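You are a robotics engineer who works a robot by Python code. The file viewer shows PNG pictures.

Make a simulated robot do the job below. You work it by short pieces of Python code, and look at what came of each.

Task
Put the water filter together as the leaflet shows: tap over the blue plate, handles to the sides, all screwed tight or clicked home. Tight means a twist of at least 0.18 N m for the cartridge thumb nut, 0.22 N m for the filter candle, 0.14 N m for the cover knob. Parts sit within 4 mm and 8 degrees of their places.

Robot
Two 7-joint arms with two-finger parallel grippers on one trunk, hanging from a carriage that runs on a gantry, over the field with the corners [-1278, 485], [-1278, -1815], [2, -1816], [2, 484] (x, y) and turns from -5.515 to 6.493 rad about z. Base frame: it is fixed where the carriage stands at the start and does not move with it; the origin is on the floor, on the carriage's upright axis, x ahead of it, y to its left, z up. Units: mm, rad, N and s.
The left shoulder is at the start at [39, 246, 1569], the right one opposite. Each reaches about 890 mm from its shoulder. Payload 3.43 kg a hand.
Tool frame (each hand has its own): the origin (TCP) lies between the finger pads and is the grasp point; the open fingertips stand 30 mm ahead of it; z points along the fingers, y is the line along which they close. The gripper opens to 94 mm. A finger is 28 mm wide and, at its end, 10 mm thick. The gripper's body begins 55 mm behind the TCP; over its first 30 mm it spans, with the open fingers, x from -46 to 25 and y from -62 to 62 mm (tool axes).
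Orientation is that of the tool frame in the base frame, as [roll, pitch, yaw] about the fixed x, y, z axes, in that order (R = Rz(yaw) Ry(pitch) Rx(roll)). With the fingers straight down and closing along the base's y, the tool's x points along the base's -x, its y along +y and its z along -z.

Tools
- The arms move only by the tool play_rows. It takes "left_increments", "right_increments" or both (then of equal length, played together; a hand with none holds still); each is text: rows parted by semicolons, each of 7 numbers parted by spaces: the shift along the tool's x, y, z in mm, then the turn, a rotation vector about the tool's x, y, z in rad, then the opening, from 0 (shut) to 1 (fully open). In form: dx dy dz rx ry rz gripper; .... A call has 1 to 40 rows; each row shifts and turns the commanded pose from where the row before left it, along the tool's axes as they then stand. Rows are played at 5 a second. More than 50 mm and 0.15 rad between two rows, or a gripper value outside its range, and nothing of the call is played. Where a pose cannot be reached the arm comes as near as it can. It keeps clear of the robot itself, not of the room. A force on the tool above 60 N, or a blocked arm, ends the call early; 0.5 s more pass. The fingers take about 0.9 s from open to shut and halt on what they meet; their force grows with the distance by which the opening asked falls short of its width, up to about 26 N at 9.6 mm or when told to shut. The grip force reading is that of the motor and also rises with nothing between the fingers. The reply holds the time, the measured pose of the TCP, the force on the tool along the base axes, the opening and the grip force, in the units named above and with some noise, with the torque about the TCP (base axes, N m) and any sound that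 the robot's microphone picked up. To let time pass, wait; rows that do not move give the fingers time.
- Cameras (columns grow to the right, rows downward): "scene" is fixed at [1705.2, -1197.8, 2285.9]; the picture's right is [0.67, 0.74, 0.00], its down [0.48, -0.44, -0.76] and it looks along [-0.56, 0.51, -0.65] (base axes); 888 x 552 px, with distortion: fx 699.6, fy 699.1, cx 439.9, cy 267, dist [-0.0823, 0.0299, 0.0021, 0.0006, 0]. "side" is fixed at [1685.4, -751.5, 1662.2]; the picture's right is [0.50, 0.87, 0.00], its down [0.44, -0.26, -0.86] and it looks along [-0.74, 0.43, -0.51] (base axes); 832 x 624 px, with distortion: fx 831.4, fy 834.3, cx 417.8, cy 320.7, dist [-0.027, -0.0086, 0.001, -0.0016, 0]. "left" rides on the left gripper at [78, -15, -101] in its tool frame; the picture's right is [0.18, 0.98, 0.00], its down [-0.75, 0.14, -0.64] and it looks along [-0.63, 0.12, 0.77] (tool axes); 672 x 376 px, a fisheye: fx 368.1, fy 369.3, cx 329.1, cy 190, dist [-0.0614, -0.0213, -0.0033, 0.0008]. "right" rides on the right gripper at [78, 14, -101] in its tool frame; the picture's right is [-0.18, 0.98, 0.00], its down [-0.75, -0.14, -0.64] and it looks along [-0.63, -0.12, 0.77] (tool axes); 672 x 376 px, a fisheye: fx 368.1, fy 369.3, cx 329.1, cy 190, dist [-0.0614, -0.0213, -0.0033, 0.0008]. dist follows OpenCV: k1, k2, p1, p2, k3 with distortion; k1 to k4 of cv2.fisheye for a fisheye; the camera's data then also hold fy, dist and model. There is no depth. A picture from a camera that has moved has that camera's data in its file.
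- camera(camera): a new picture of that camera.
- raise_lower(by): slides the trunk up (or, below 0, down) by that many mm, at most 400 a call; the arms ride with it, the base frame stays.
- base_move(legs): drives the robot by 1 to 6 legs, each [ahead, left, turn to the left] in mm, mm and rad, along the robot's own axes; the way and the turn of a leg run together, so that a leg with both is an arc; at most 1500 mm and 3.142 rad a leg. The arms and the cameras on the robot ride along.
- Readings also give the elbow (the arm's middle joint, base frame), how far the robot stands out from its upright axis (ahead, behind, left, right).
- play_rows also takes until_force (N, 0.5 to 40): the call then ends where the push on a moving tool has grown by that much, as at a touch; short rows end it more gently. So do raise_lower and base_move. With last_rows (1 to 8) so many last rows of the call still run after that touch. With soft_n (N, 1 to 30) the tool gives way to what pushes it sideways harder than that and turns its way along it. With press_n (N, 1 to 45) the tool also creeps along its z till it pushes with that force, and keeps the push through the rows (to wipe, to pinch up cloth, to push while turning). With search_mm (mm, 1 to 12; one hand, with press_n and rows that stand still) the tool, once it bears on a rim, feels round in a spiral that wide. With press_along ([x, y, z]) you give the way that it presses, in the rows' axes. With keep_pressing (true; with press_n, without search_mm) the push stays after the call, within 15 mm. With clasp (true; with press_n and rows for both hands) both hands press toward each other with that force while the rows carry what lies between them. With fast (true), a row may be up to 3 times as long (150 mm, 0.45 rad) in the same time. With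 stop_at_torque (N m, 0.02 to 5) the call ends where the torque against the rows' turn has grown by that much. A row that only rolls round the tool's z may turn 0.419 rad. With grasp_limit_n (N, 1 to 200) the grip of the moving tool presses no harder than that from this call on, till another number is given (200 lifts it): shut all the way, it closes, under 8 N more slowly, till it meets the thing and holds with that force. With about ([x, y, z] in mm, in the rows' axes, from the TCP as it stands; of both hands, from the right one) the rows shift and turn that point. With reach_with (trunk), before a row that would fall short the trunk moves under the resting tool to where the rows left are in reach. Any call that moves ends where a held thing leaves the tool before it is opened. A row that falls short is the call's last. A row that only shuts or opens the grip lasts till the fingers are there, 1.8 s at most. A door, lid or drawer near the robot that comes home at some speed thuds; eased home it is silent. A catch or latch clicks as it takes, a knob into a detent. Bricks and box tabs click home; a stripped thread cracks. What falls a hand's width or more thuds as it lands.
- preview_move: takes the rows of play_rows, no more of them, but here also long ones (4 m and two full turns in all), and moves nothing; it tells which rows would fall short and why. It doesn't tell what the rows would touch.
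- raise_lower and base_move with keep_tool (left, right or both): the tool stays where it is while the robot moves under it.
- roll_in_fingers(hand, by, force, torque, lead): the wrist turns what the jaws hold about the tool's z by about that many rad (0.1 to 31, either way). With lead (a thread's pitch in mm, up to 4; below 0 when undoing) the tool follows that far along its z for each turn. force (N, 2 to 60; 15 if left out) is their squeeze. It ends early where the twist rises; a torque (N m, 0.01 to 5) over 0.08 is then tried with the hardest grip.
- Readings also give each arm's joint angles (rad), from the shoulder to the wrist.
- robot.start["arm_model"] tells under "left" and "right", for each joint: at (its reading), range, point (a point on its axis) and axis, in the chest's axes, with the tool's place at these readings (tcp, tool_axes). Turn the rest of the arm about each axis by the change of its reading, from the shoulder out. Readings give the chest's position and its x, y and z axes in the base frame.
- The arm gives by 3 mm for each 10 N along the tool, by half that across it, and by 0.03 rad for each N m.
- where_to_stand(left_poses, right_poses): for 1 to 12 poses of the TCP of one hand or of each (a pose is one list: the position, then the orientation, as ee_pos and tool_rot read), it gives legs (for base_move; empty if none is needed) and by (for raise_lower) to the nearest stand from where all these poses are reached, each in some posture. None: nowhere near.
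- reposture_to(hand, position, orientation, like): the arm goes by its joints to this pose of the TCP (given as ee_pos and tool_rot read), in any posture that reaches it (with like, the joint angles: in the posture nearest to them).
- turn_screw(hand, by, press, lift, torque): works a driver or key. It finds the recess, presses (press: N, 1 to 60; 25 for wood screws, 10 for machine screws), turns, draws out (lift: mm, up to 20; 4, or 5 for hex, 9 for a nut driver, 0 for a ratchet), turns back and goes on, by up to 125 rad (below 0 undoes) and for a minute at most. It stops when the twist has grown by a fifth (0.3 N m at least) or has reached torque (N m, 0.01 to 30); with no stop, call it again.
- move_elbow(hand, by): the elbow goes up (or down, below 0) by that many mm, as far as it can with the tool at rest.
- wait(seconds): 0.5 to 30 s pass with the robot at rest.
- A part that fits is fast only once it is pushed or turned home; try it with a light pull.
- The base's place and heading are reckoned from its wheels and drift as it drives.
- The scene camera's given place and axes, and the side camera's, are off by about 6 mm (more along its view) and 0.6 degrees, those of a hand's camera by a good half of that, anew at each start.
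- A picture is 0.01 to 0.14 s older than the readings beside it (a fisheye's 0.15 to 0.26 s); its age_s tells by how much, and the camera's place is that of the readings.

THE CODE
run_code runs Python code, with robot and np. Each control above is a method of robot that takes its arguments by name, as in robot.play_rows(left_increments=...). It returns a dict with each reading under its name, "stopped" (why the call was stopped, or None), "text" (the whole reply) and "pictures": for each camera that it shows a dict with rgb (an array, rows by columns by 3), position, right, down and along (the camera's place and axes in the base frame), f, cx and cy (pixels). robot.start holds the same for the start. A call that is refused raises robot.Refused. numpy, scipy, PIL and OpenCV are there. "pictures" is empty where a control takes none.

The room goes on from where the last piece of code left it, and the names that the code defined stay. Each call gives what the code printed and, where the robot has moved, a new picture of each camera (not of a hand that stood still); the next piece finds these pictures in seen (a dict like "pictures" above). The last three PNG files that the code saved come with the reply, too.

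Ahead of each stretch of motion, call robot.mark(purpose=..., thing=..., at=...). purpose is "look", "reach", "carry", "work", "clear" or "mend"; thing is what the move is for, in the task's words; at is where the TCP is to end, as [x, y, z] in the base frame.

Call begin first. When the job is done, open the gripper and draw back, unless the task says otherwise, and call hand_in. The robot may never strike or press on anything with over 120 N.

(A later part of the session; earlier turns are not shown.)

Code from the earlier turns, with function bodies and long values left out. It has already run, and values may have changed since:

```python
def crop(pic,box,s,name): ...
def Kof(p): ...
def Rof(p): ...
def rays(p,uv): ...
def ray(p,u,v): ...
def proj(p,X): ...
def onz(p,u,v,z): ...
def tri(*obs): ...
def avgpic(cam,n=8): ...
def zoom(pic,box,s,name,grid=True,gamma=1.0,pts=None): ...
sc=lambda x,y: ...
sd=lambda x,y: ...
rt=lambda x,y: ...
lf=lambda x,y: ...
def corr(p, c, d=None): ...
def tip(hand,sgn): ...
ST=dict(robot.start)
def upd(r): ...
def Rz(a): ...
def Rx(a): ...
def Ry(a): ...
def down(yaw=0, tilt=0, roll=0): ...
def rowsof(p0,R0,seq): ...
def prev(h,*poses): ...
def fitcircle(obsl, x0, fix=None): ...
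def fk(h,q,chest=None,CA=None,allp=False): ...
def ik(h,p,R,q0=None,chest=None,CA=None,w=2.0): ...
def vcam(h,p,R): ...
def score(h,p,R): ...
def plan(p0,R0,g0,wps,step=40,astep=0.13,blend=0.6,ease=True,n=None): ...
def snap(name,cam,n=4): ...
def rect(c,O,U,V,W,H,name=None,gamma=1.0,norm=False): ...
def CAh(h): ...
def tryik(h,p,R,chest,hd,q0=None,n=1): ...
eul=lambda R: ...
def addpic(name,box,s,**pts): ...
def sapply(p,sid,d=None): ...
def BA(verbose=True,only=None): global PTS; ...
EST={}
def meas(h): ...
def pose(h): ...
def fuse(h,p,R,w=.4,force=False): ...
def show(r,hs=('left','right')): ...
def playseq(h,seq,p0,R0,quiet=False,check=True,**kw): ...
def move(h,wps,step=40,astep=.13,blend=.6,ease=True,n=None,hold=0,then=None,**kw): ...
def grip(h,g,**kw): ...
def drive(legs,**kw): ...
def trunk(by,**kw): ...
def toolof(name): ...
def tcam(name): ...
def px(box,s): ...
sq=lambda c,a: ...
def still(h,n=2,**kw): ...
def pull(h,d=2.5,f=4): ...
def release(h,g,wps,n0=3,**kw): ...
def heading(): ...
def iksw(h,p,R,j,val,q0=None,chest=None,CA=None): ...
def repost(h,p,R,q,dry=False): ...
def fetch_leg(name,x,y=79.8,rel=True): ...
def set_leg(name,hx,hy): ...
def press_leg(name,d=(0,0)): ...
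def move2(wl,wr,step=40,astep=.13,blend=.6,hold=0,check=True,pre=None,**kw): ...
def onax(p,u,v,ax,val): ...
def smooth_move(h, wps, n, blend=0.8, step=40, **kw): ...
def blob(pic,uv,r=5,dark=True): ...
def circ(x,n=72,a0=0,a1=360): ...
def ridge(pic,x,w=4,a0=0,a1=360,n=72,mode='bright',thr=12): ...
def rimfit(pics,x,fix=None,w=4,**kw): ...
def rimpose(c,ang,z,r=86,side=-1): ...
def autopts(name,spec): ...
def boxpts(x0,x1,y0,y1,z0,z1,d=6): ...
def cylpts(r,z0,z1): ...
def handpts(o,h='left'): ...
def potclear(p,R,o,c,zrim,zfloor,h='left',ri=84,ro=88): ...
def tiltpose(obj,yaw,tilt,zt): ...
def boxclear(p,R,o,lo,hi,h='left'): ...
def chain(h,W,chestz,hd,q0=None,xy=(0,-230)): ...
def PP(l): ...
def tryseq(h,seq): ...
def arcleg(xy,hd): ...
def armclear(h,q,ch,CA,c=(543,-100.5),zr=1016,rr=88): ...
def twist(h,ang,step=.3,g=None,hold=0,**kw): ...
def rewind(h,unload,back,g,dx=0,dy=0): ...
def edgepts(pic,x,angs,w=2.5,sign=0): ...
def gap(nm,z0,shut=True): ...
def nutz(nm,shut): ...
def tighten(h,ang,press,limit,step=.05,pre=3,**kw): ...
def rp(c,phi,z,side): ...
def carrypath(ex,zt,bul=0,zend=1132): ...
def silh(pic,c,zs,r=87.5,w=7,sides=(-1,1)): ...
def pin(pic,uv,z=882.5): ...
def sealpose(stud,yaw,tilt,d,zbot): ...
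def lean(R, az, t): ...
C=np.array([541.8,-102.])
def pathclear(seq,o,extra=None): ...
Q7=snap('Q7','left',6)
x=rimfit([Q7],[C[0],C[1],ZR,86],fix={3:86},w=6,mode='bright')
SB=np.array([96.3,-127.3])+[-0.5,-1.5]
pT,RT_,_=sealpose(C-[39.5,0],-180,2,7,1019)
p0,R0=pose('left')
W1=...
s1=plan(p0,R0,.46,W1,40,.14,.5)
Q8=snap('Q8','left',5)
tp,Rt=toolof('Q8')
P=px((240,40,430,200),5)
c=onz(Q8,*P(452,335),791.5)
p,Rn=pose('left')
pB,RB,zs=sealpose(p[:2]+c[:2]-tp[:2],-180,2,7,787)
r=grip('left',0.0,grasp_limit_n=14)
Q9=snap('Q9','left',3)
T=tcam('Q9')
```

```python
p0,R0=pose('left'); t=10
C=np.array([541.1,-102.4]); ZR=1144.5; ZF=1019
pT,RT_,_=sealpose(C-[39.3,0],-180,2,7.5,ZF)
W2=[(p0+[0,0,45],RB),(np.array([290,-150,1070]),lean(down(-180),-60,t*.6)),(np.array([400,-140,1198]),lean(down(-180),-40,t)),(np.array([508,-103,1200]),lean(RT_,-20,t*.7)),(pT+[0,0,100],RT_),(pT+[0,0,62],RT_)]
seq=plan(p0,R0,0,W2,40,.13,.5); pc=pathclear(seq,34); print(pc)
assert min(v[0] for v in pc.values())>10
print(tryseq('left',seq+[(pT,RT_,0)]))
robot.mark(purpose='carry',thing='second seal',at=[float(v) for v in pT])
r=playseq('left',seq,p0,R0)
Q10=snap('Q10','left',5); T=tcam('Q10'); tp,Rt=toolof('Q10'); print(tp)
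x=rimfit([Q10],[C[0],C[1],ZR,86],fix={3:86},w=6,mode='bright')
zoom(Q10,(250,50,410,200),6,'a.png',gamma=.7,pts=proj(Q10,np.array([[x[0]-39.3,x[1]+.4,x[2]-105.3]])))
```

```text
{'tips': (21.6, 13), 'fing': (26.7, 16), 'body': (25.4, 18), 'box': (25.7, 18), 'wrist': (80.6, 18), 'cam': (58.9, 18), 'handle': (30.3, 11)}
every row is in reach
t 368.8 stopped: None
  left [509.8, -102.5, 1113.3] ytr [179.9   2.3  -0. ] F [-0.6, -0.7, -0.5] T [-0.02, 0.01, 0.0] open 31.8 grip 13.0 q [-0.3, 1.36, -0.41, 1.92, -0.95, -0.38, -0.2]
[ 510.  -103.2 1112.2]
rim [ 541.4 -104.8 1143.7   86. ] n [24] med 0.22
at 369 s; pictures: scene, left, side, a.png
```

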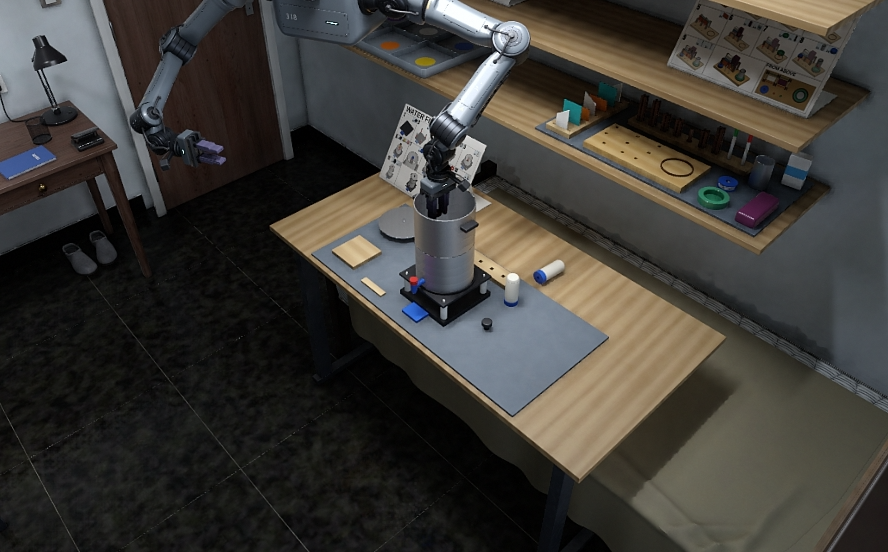

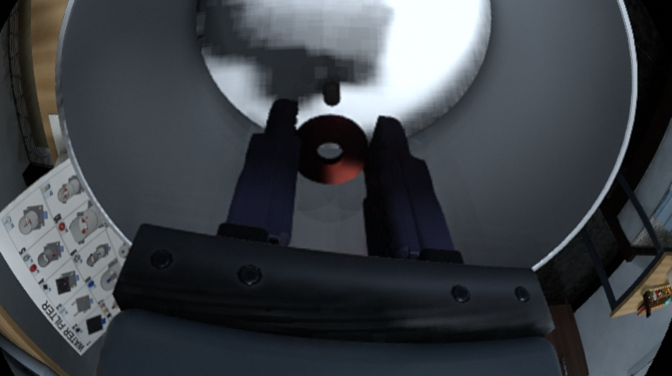

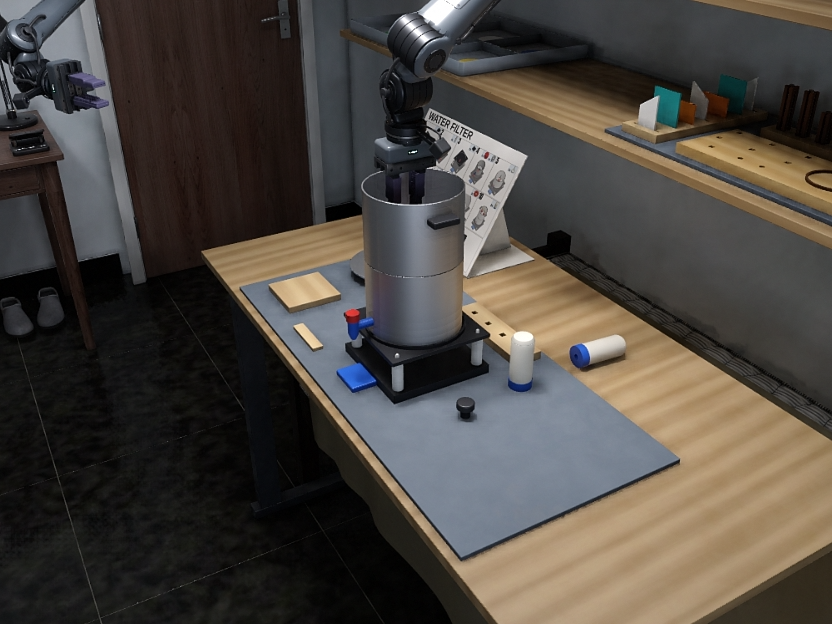

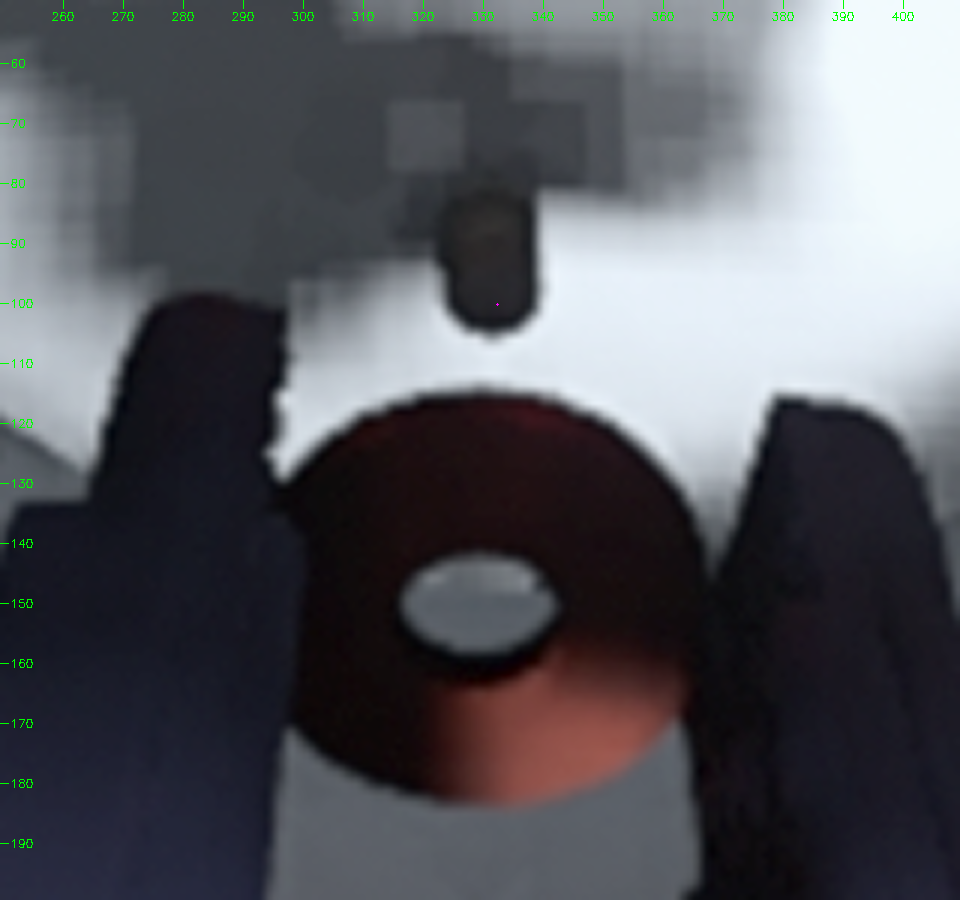

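```python
print(ST['left_elbow'])
P=px((250,50,410,200),6)
st=onz(Q10,*P(492,293),x[2]-105.3); print('stud',st,st[:2]-x[:2])
h=onz(T,*P(478,619),26.5); hw=tp+Rt@h; print('hole',h,hw)
p,Rn=pose('left'); dxy=st[:2]-hw[:2]; print(p,dxy)
dz=(st[2]+6)-(hw[2]-4)
tg=p+np.r_[dxy,dz]; print(tg, potclear(tp+np.r_[dxy,dz-26],Rt,42,x[:2],x[2],x[2]-127,ri=84.5,ro=88))
r=move('left',[(p+np.r_[dxy,dz*.45],Rn),(tg,Rn)],step=12,blend=.3)
Q11=snap('Q11','left',5); T=tcam('Q11'); tp,Rt=toolof('Q11'); print(tp)
zoom(Q11,(260,70,400,200),7,'a.png',gamma=.6)
```

```text
[544.0, 133.2, 1543.0]
stud [ 503.2 -103.7 1038.4] [-38.2   1.1]
hole [-7.5 -0.2 26.5] [ 501.5 -103.  1086. ]
[ 510.1 -102.4 1112.8] [ 1.7 -0.7]
[ 511.8 -103.2 1075.3] {'tips': 1.4, 'fing': 24.6, 'body': 9.2, 'box': 8.8, 'wrist': 28.6, 'cam': 8.8}
t 370.2 stopped: None
  left [513.2, -101.6, 1074.6] ytr [-179.9    2.3   -0. ] F [-0.4, 0.1, -0.5] T [0.03, -0.03, -0.03] open 31.8 grip 12.8 q [-0.26, 1.25, -0.45, 1.79, -0.93, -0.42, -0.31]
[ 513.6 -100.8 1073.1]
at 370 s; pictures: scene, left, side, a.png
```

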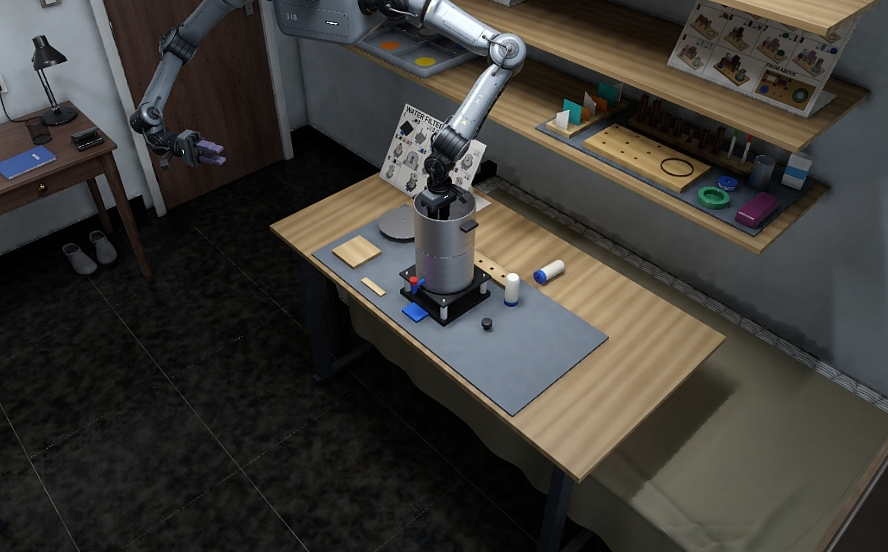

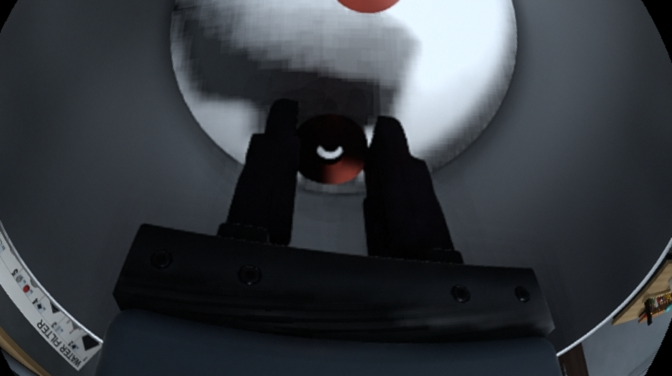

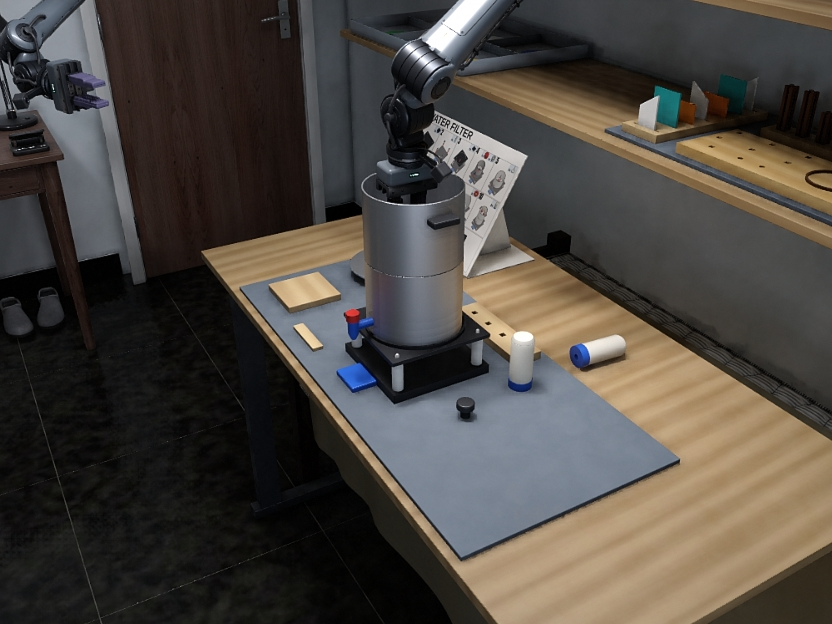

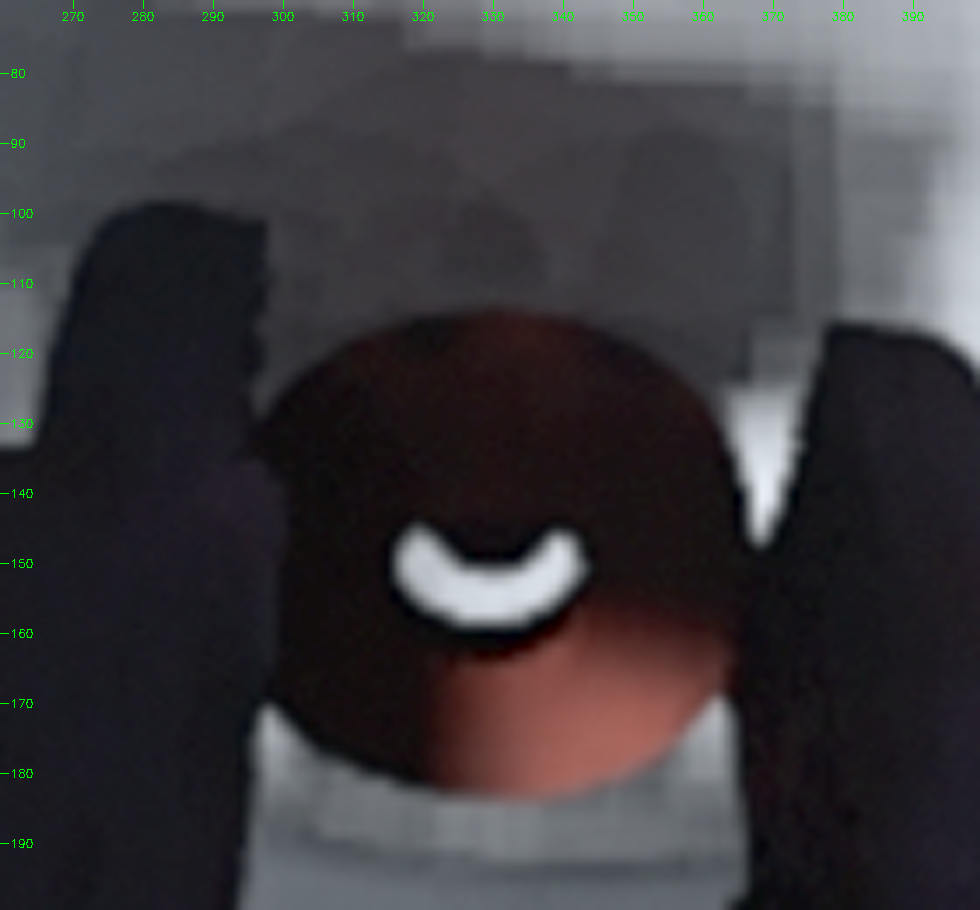

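```python
P=px((260,70,400,200),7)
e=onz(T,*P(492,568),35.5); s=e+[4.2,0,0]; d=Rt@(s-h); print('offset',d)
p,Rn=pose('left')
r=move('left',[(p+np.r_[d[:2],-3],Rn),(p+np.r_[d[:2],-30],Rn)],step=2.6,ease=False,until_force=3,blend=.2)
Q12=snap('Q12','left',5); T=tcam('Q12')
zoom(Q12,(260,70,400,220),6,'a.png',gamma=.5)
```

```text
offset [-1.  -1.2 -9. ]
t 371.7 stopped: stopped in row 5 (left hand): the force on the tool changed by as much as was asked; the commanded pose now lies on the row's line, as far along as the tool got
  left [512.4, -103.3, 1066.8] ytr [-179.9    2.3   -0. ] F [-0.4, 0.2, 0.7] T [0.0, 0.05, 0.0] open 31.8 grip 12.0 q [-0.24, 1.22, -0.46, 1.77, -0.93, -0.43, -0.33]
at 372 s; pictures: scene, left, side, a.png
```

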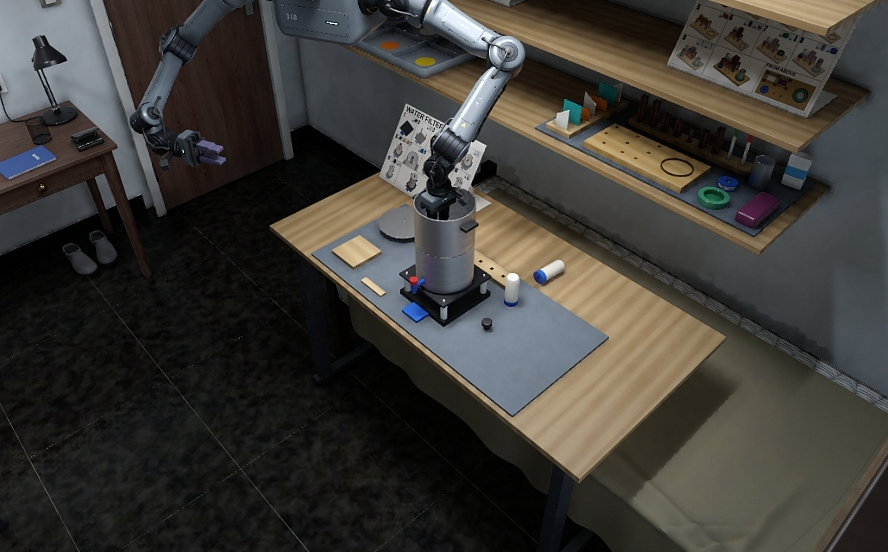

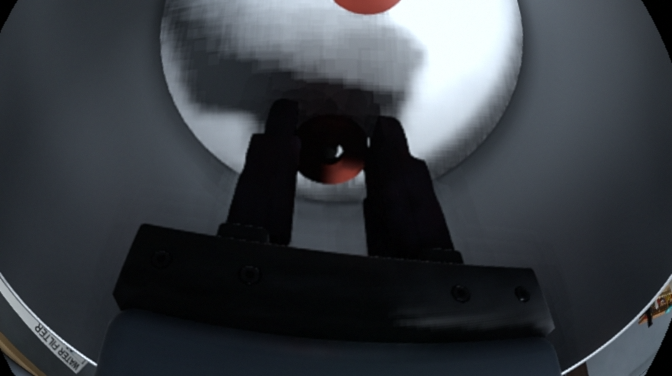

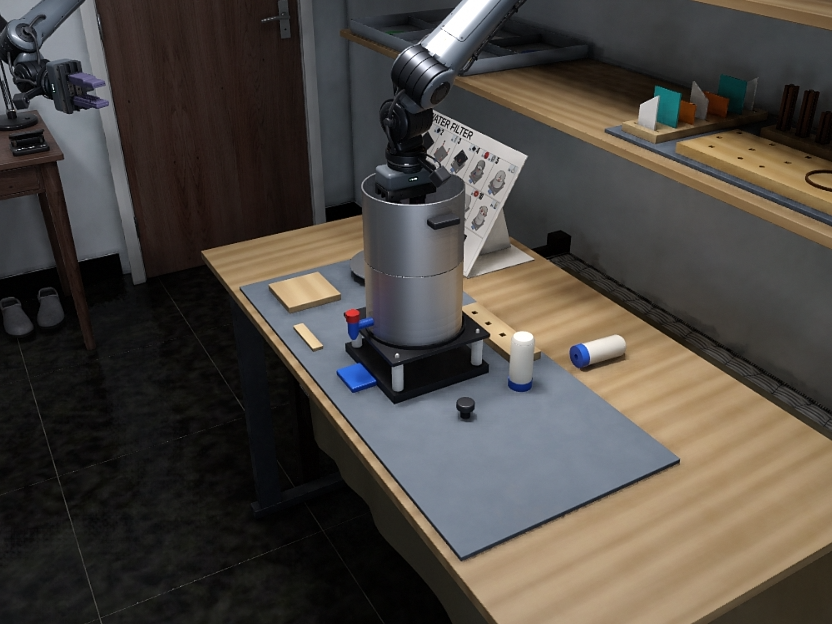

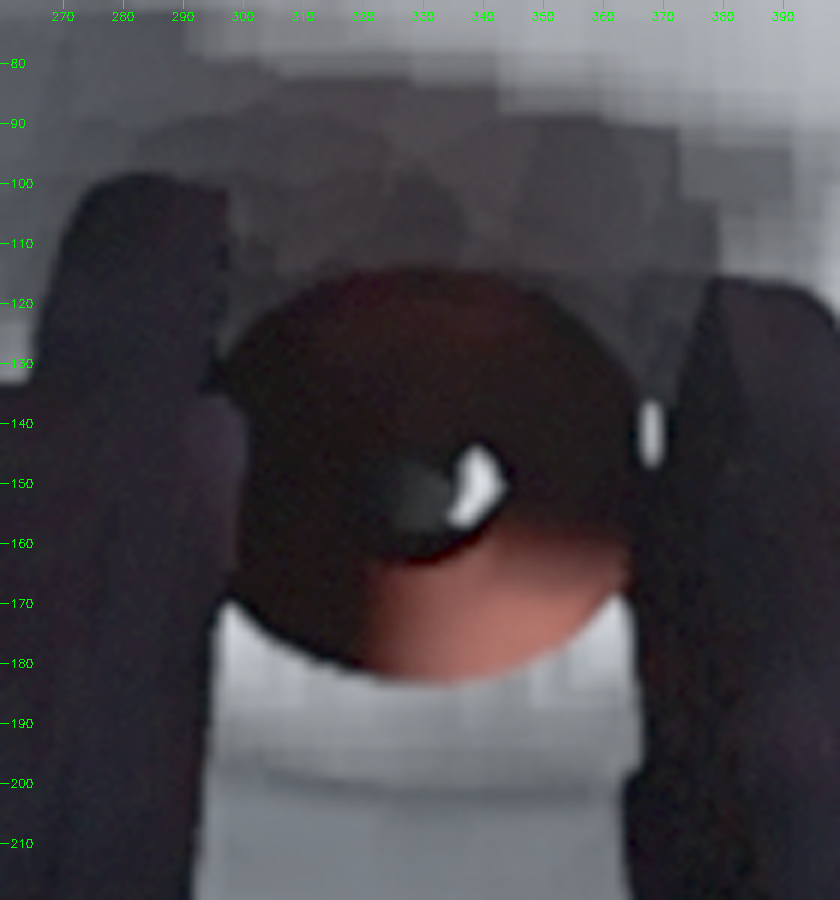

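```python
p,Rn=pose('left')
d=Rn@np.array([-0.3,-1.6,0])
r=move('left',[(p+np.r_[d[:2],0.6],Rn),(p+np.r_[d[:2],-21],Rn)],step=2.2,ease=False,until_force=3,blend=.05)
Q12=snap('Q12','left',5); T=tcam('Q12')
zoom(Q12,(260,70,400,220),6,'a.png',gamma=.5)
```

```text
t 372.9 stopped: stopped in row 3 (left hand): the force on the tool changed by as much as was asked; the commanded pose now lies on the row's line, as far along as the tool got
  left [512.0, -101.0, 1067.3] ytr [-179.9    2.3   -0.1] F [0.3, 0.8, 0.0] T [0.01, 0.01, -0.01] open 31.8 grip 12.6 q [-0.25, 1.23, -0.46, 1.77, -0.92, -0.43, -0.33]
at 373 s; pictures: scene, side, a.png
```

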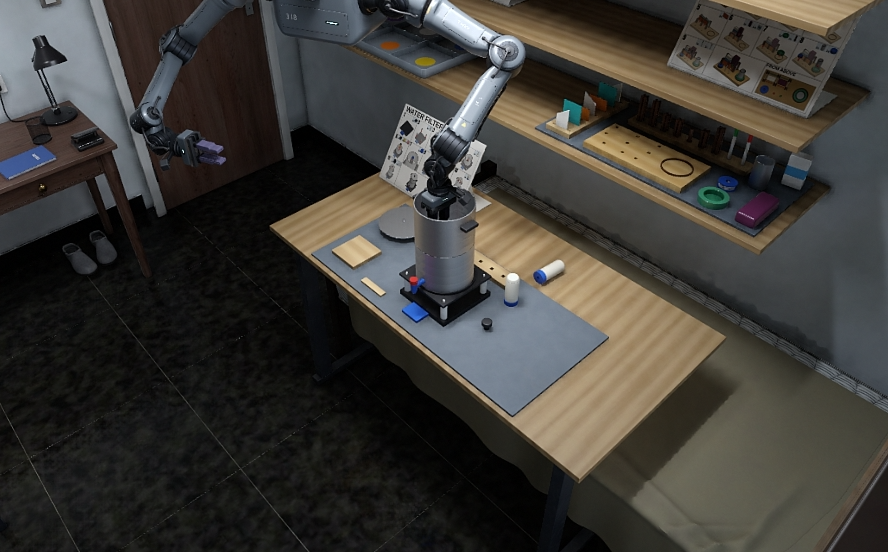

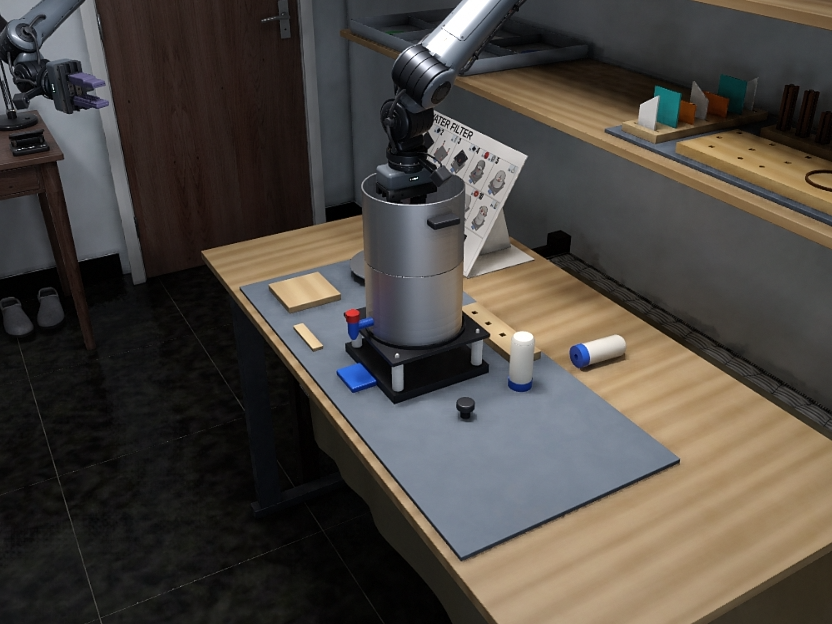

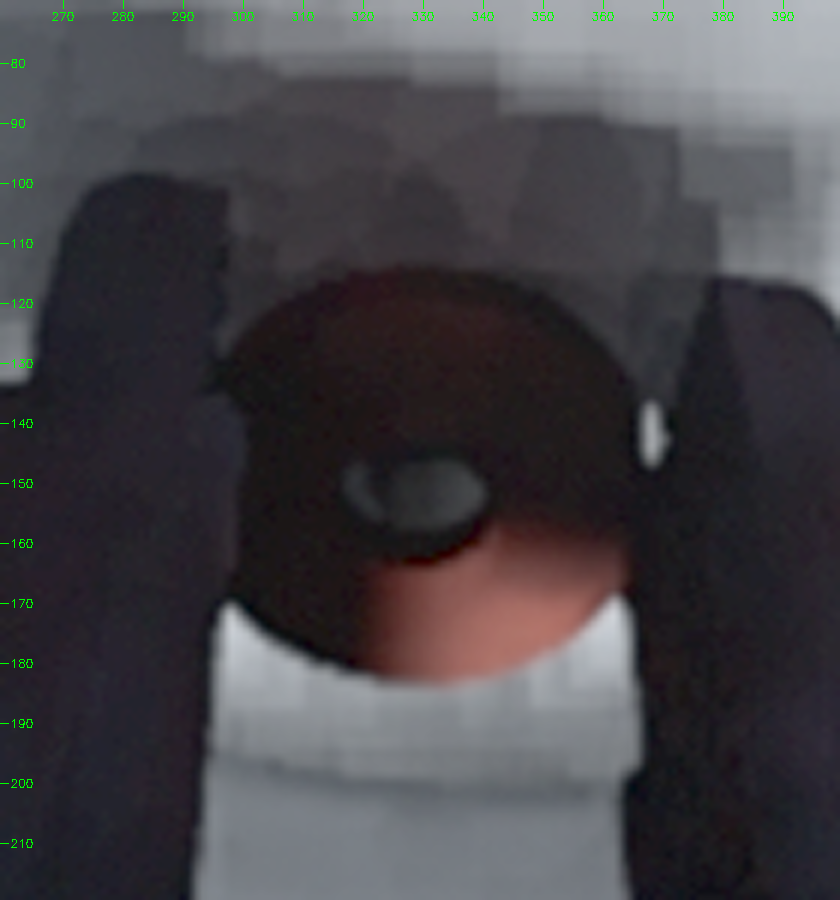

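```python
P=px((260,70,400,220),6)
zoom(Q12,(305,130,355,170),16,'b.png',gamma=.3)
print('near edge',onz(T,*P(432,453),30.5),'right edge',onz(T,*P(488,495),30.5),'hole',h)
print('hole bottom far edge',onz(T,*P(420,530),30.5), 'hole top far edge',onz(T,*P(418,565),26.5))
```

```text
near edge [-6.   0.6 30.5] right edge [-8.8  5.4 30.5] hole [-7.5 -0.2 26.5]
hole bottom far edge [-12.9   1.   30.5] hole top far edge [-13.3   0.9  26.5]
at 373 s; pictures: b.png
```

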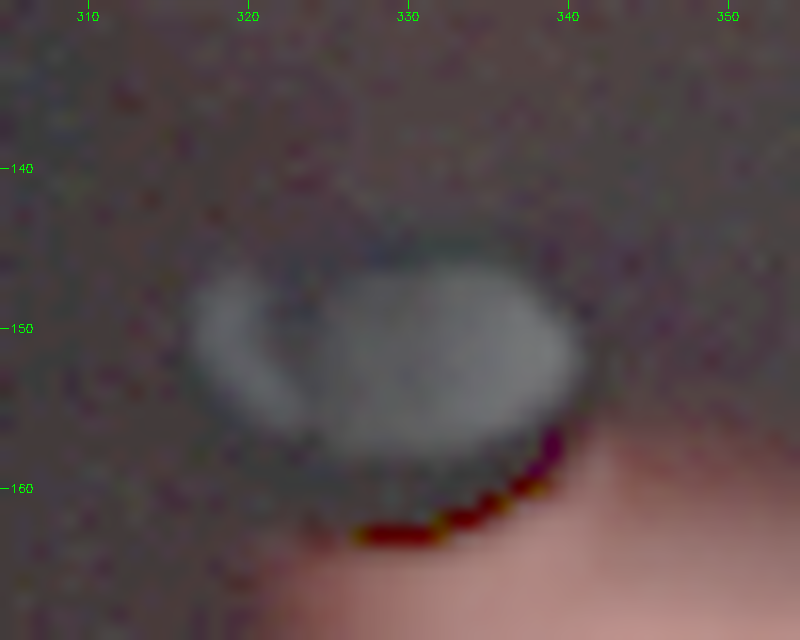

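```python
p,Rn=pose('left')
d=Rn@np.array([-2.4,0.5,0])
r=move('left',[(p+np.r_[d[:2],0.8],Rn),(p+np.r_[d[:2],-21],Rn)],step=2.6,ease=False,until_force=3,blend=.05)
Q12=snap('Q12','left',5); T=tcam('Q12')
zoom(Q12,(260,70,400,220),6,'a.png',gamma=.5)
```

```text
t 374.1 stopped: stopped in row 4 (left hand): the force on the tool changed by as much as was asked; the commanded pose now lies on the row's line, as far along as the tool got
  left [508.0, -101.7, 1067.1] ytr [-179.9    2.3   -0.1] F [0.1, 0.5, 0.3] T [0.01, 0.03, -0.02] open 31.8 grip 13.1 q [-0.25, 1.22, -0.47, 1.78, -0.92, -0.43, -0.33]
at 374 s; pictures: scene, side, a.png
```

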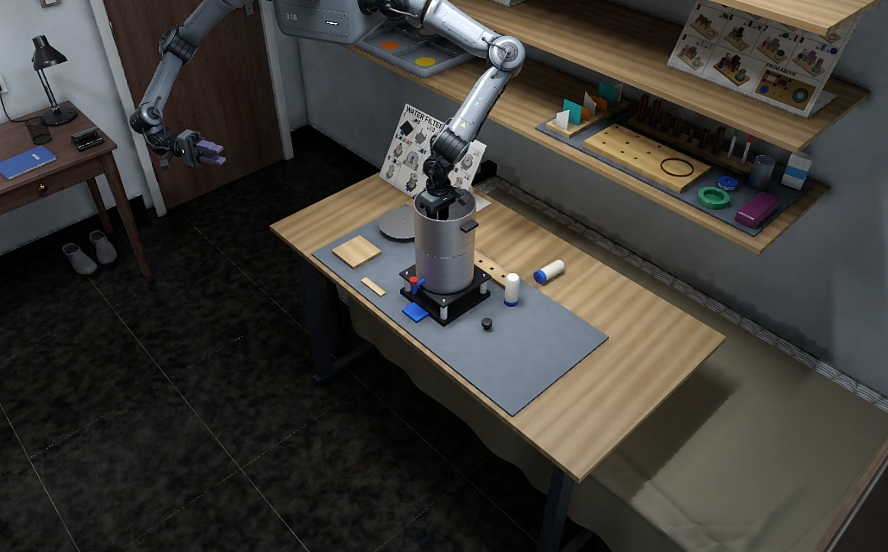

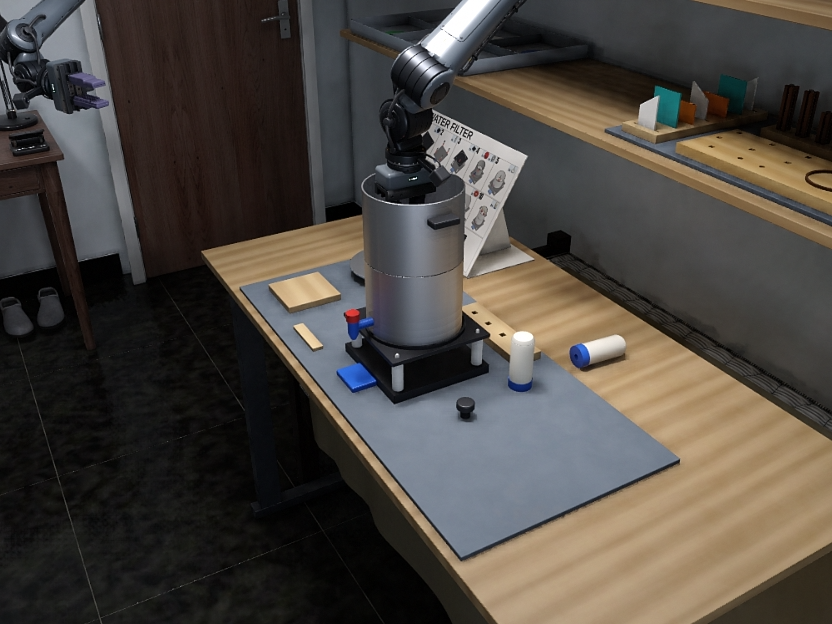

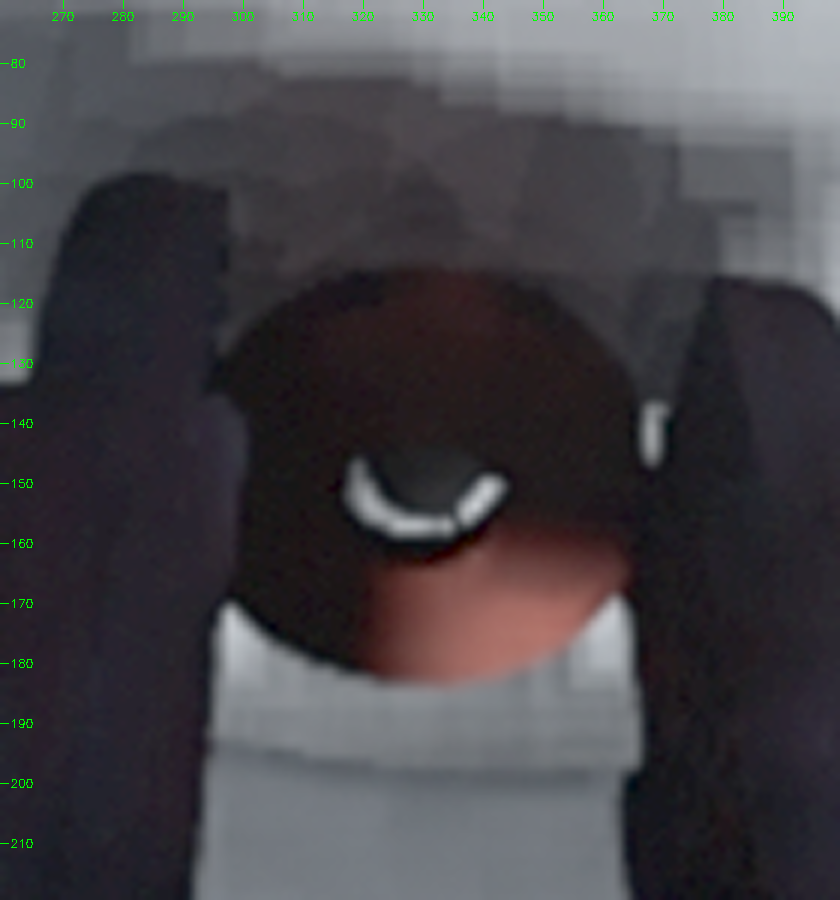

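```python
rows=['0.35 0 0 0 0 0 0']*4+['0 0 0 0 0 0 0']*2
r=upd(robot.play_rows(left_increments='; '.join(rows),press_n=2)); EST.pop('left',None); show(r,('left',))
Q12=snap('Q12','left',5); T=tcam('Q12')
zoom(Q12,(260,70,400,220),6,'a.png',gamma=.5)
```

```text
t 375.7 stopped: None
  left [510.7, -103.0, 1064.1] ytr [-179.9    2.3   -0.1] F [-0.4, -0.1, 0.3] T [0.03, 0.01, 0.01] open 31.8 grip 12.4 q [-0.25, 1.22, -0.47, 1.77, -0.92, -0.43, -0.34]
  > left_mean force: [-1.11, -0.63, 0.23]
  > right_mean force: [0.08, 0.13, -0.01]
at 376 s; pictures: scene, side, a.png
```

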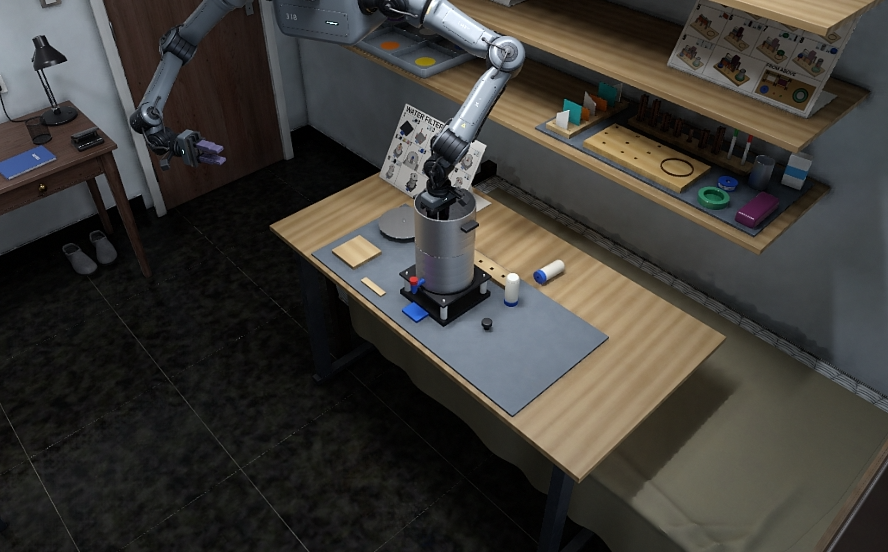

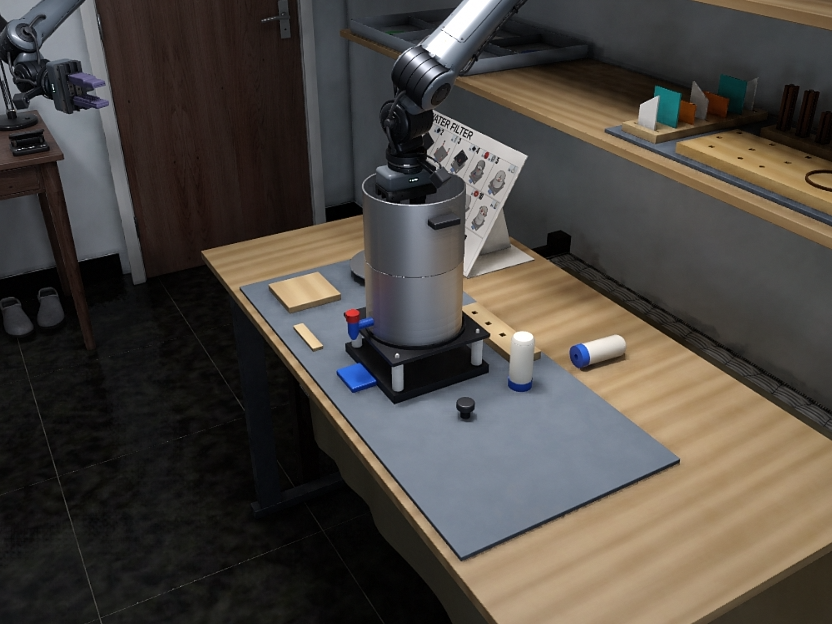

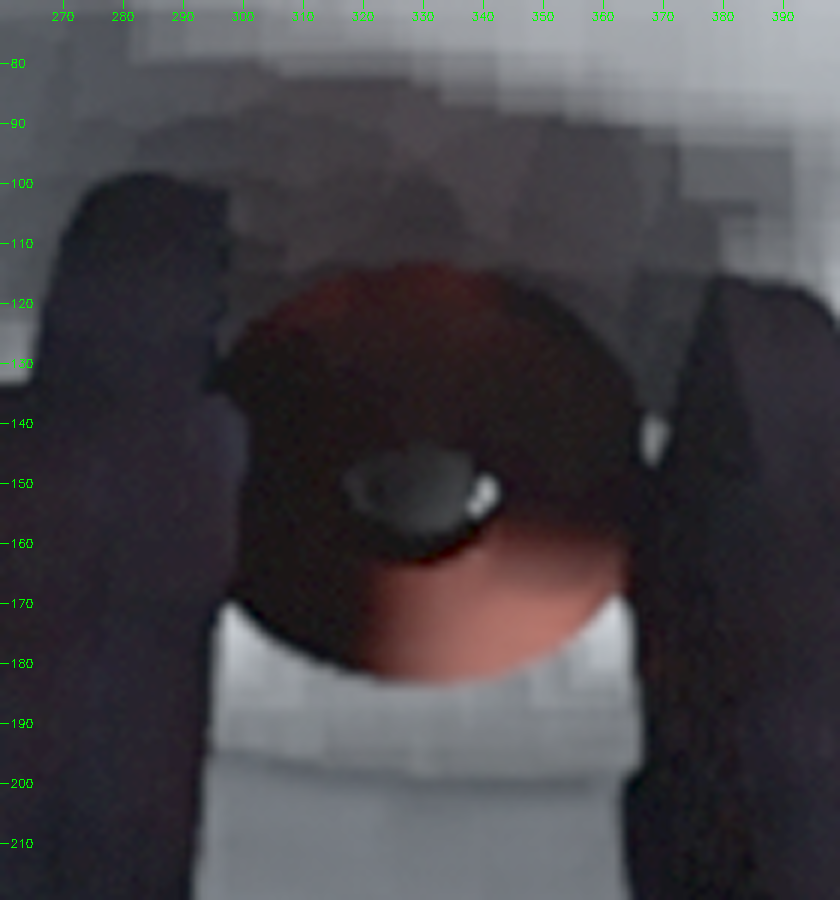

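```python
p,Rn=pose('left')
r=move('left',[(p+[-0.3,-0.1,-18],Rn)],step=2.6,ease=False,until_force=3)
Q12=snap('Q12','left',5); T=tcam('Q12')
zoom(Q12,(260,70,400,220),6,'a.png',gamma=.5)
```

```text
t 377.8 stopped: stopped in row 7 (left hand): the force on the tool changed by as much as was asked; the commanded pose now lies on the row's line, as far along as the tool got
  left [510.8, -100.8, 1049.4] ytr [179.9   2.3  -0. ] F [0.3, 1.3, 0.4] T [-0.01, -0.04, 0.01] open 31.8 grip 12.7 q [-0.24, 1.18, -0.49, 1.72, -0.9, -0.44, -0.38]
at 378 s; pictures: scene, left, side, a.png
```

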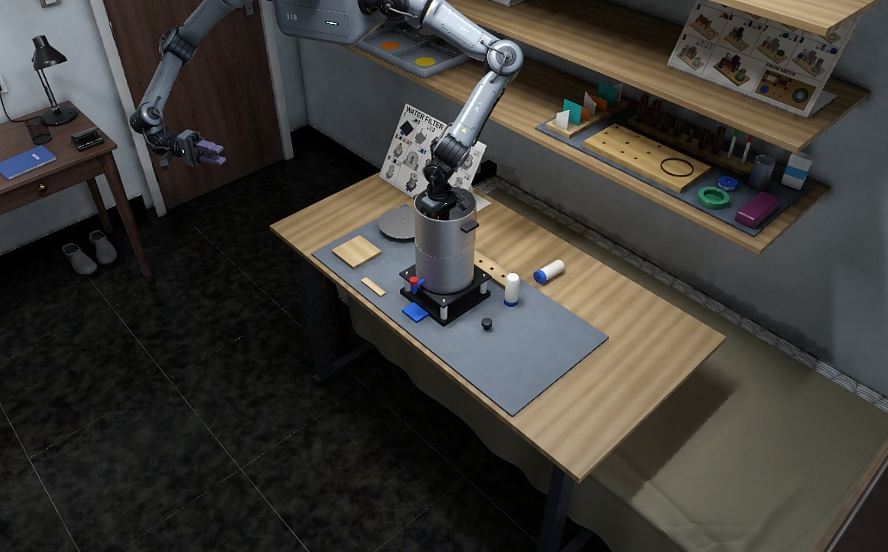

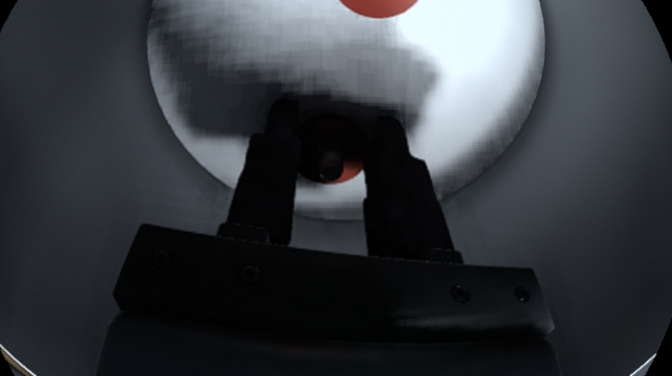

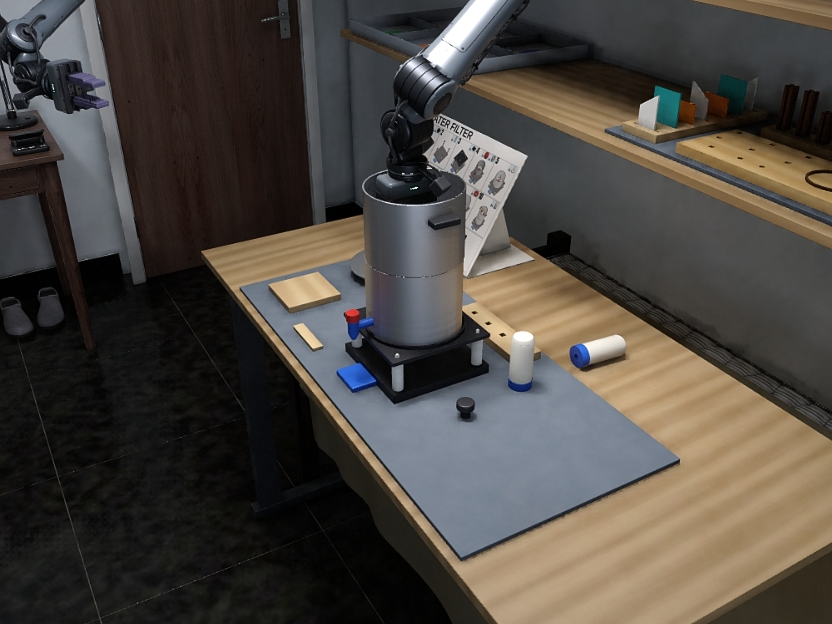

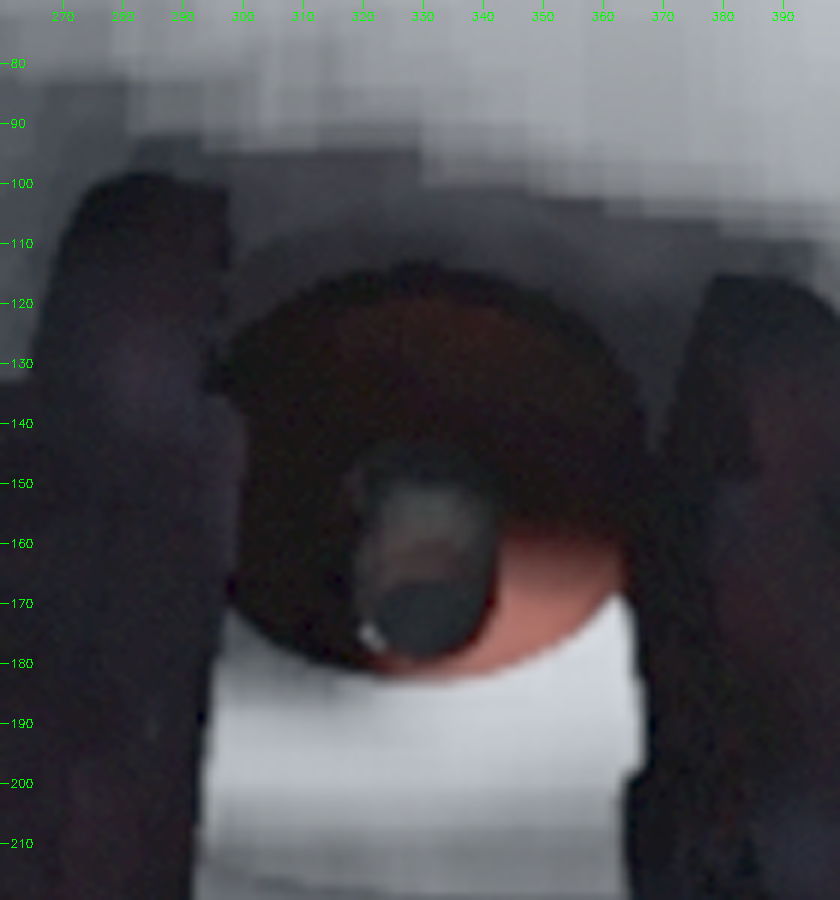

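```python
p0,R0=pose('left')
robot.mark(purpose='clear',thing='second seal',at=[530,-102,1195])
R180=down(-180)
seq=[(p0,R0,0.46)]+plan(p0,R0,0.46,[(p0+[0,0,45],R0),(np.array([522,-102,1125]),R180),(np.array([528,-102,1192]),R180)],35,.13,.5)
r=playseq('left',seq,p0,R0,grasp_limit_n=200)
Q13=snap('Q13','left',6); T=tcam('Q13'); tp,Rt=toolof('Q13'); print(tp)
x=rimfit([Q13],[C[0],C[1],ZR,86],fix={3:86},w=6,mode='bright')
zoom(Q13,(210,0,460,130),4.5,'a.png',gamma=.6)
C1=np.array([703.,26])+[1.5,-1]
p0,R0=pose('left')
for zz in (930,900):
    W=[(np.array([670,0,1190]),R180,.66),(np.r_[C1,1100],R180),(np.r_[C1,zz],R180)]
    print(tryseq('left',plan(p0,R0,.46,W,40,.13,.6))[:300])
```

```text
t 380.1 stopped: None
  left [527.5, -100.8, 1193.1] ytr [180.   -0.1  -0. ] F [-0.1, -0.6, 1.7] T [0.01, 0.03, 0.0] open 42.6 grip 0.0 q [-0.35, 1.73, -0.43, 2.11, -0.81, -0.24, 0.02]
[ 528.8 -101.1 1192. ]
rim [ 543.  -101.8 1144.8   86. ] n [33] med 0.13
every row is in reach
left hand would fall short: row 14 (row 14: the arm is stretched; short by 10.0 mm and 0.0 rad; the last pose is in reach with the trunk moved by -100.0 mm; with reach_with the robot looks for a place from which the rows are in reach)
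at 380 s; pictures: scene, left, side, a.png
```

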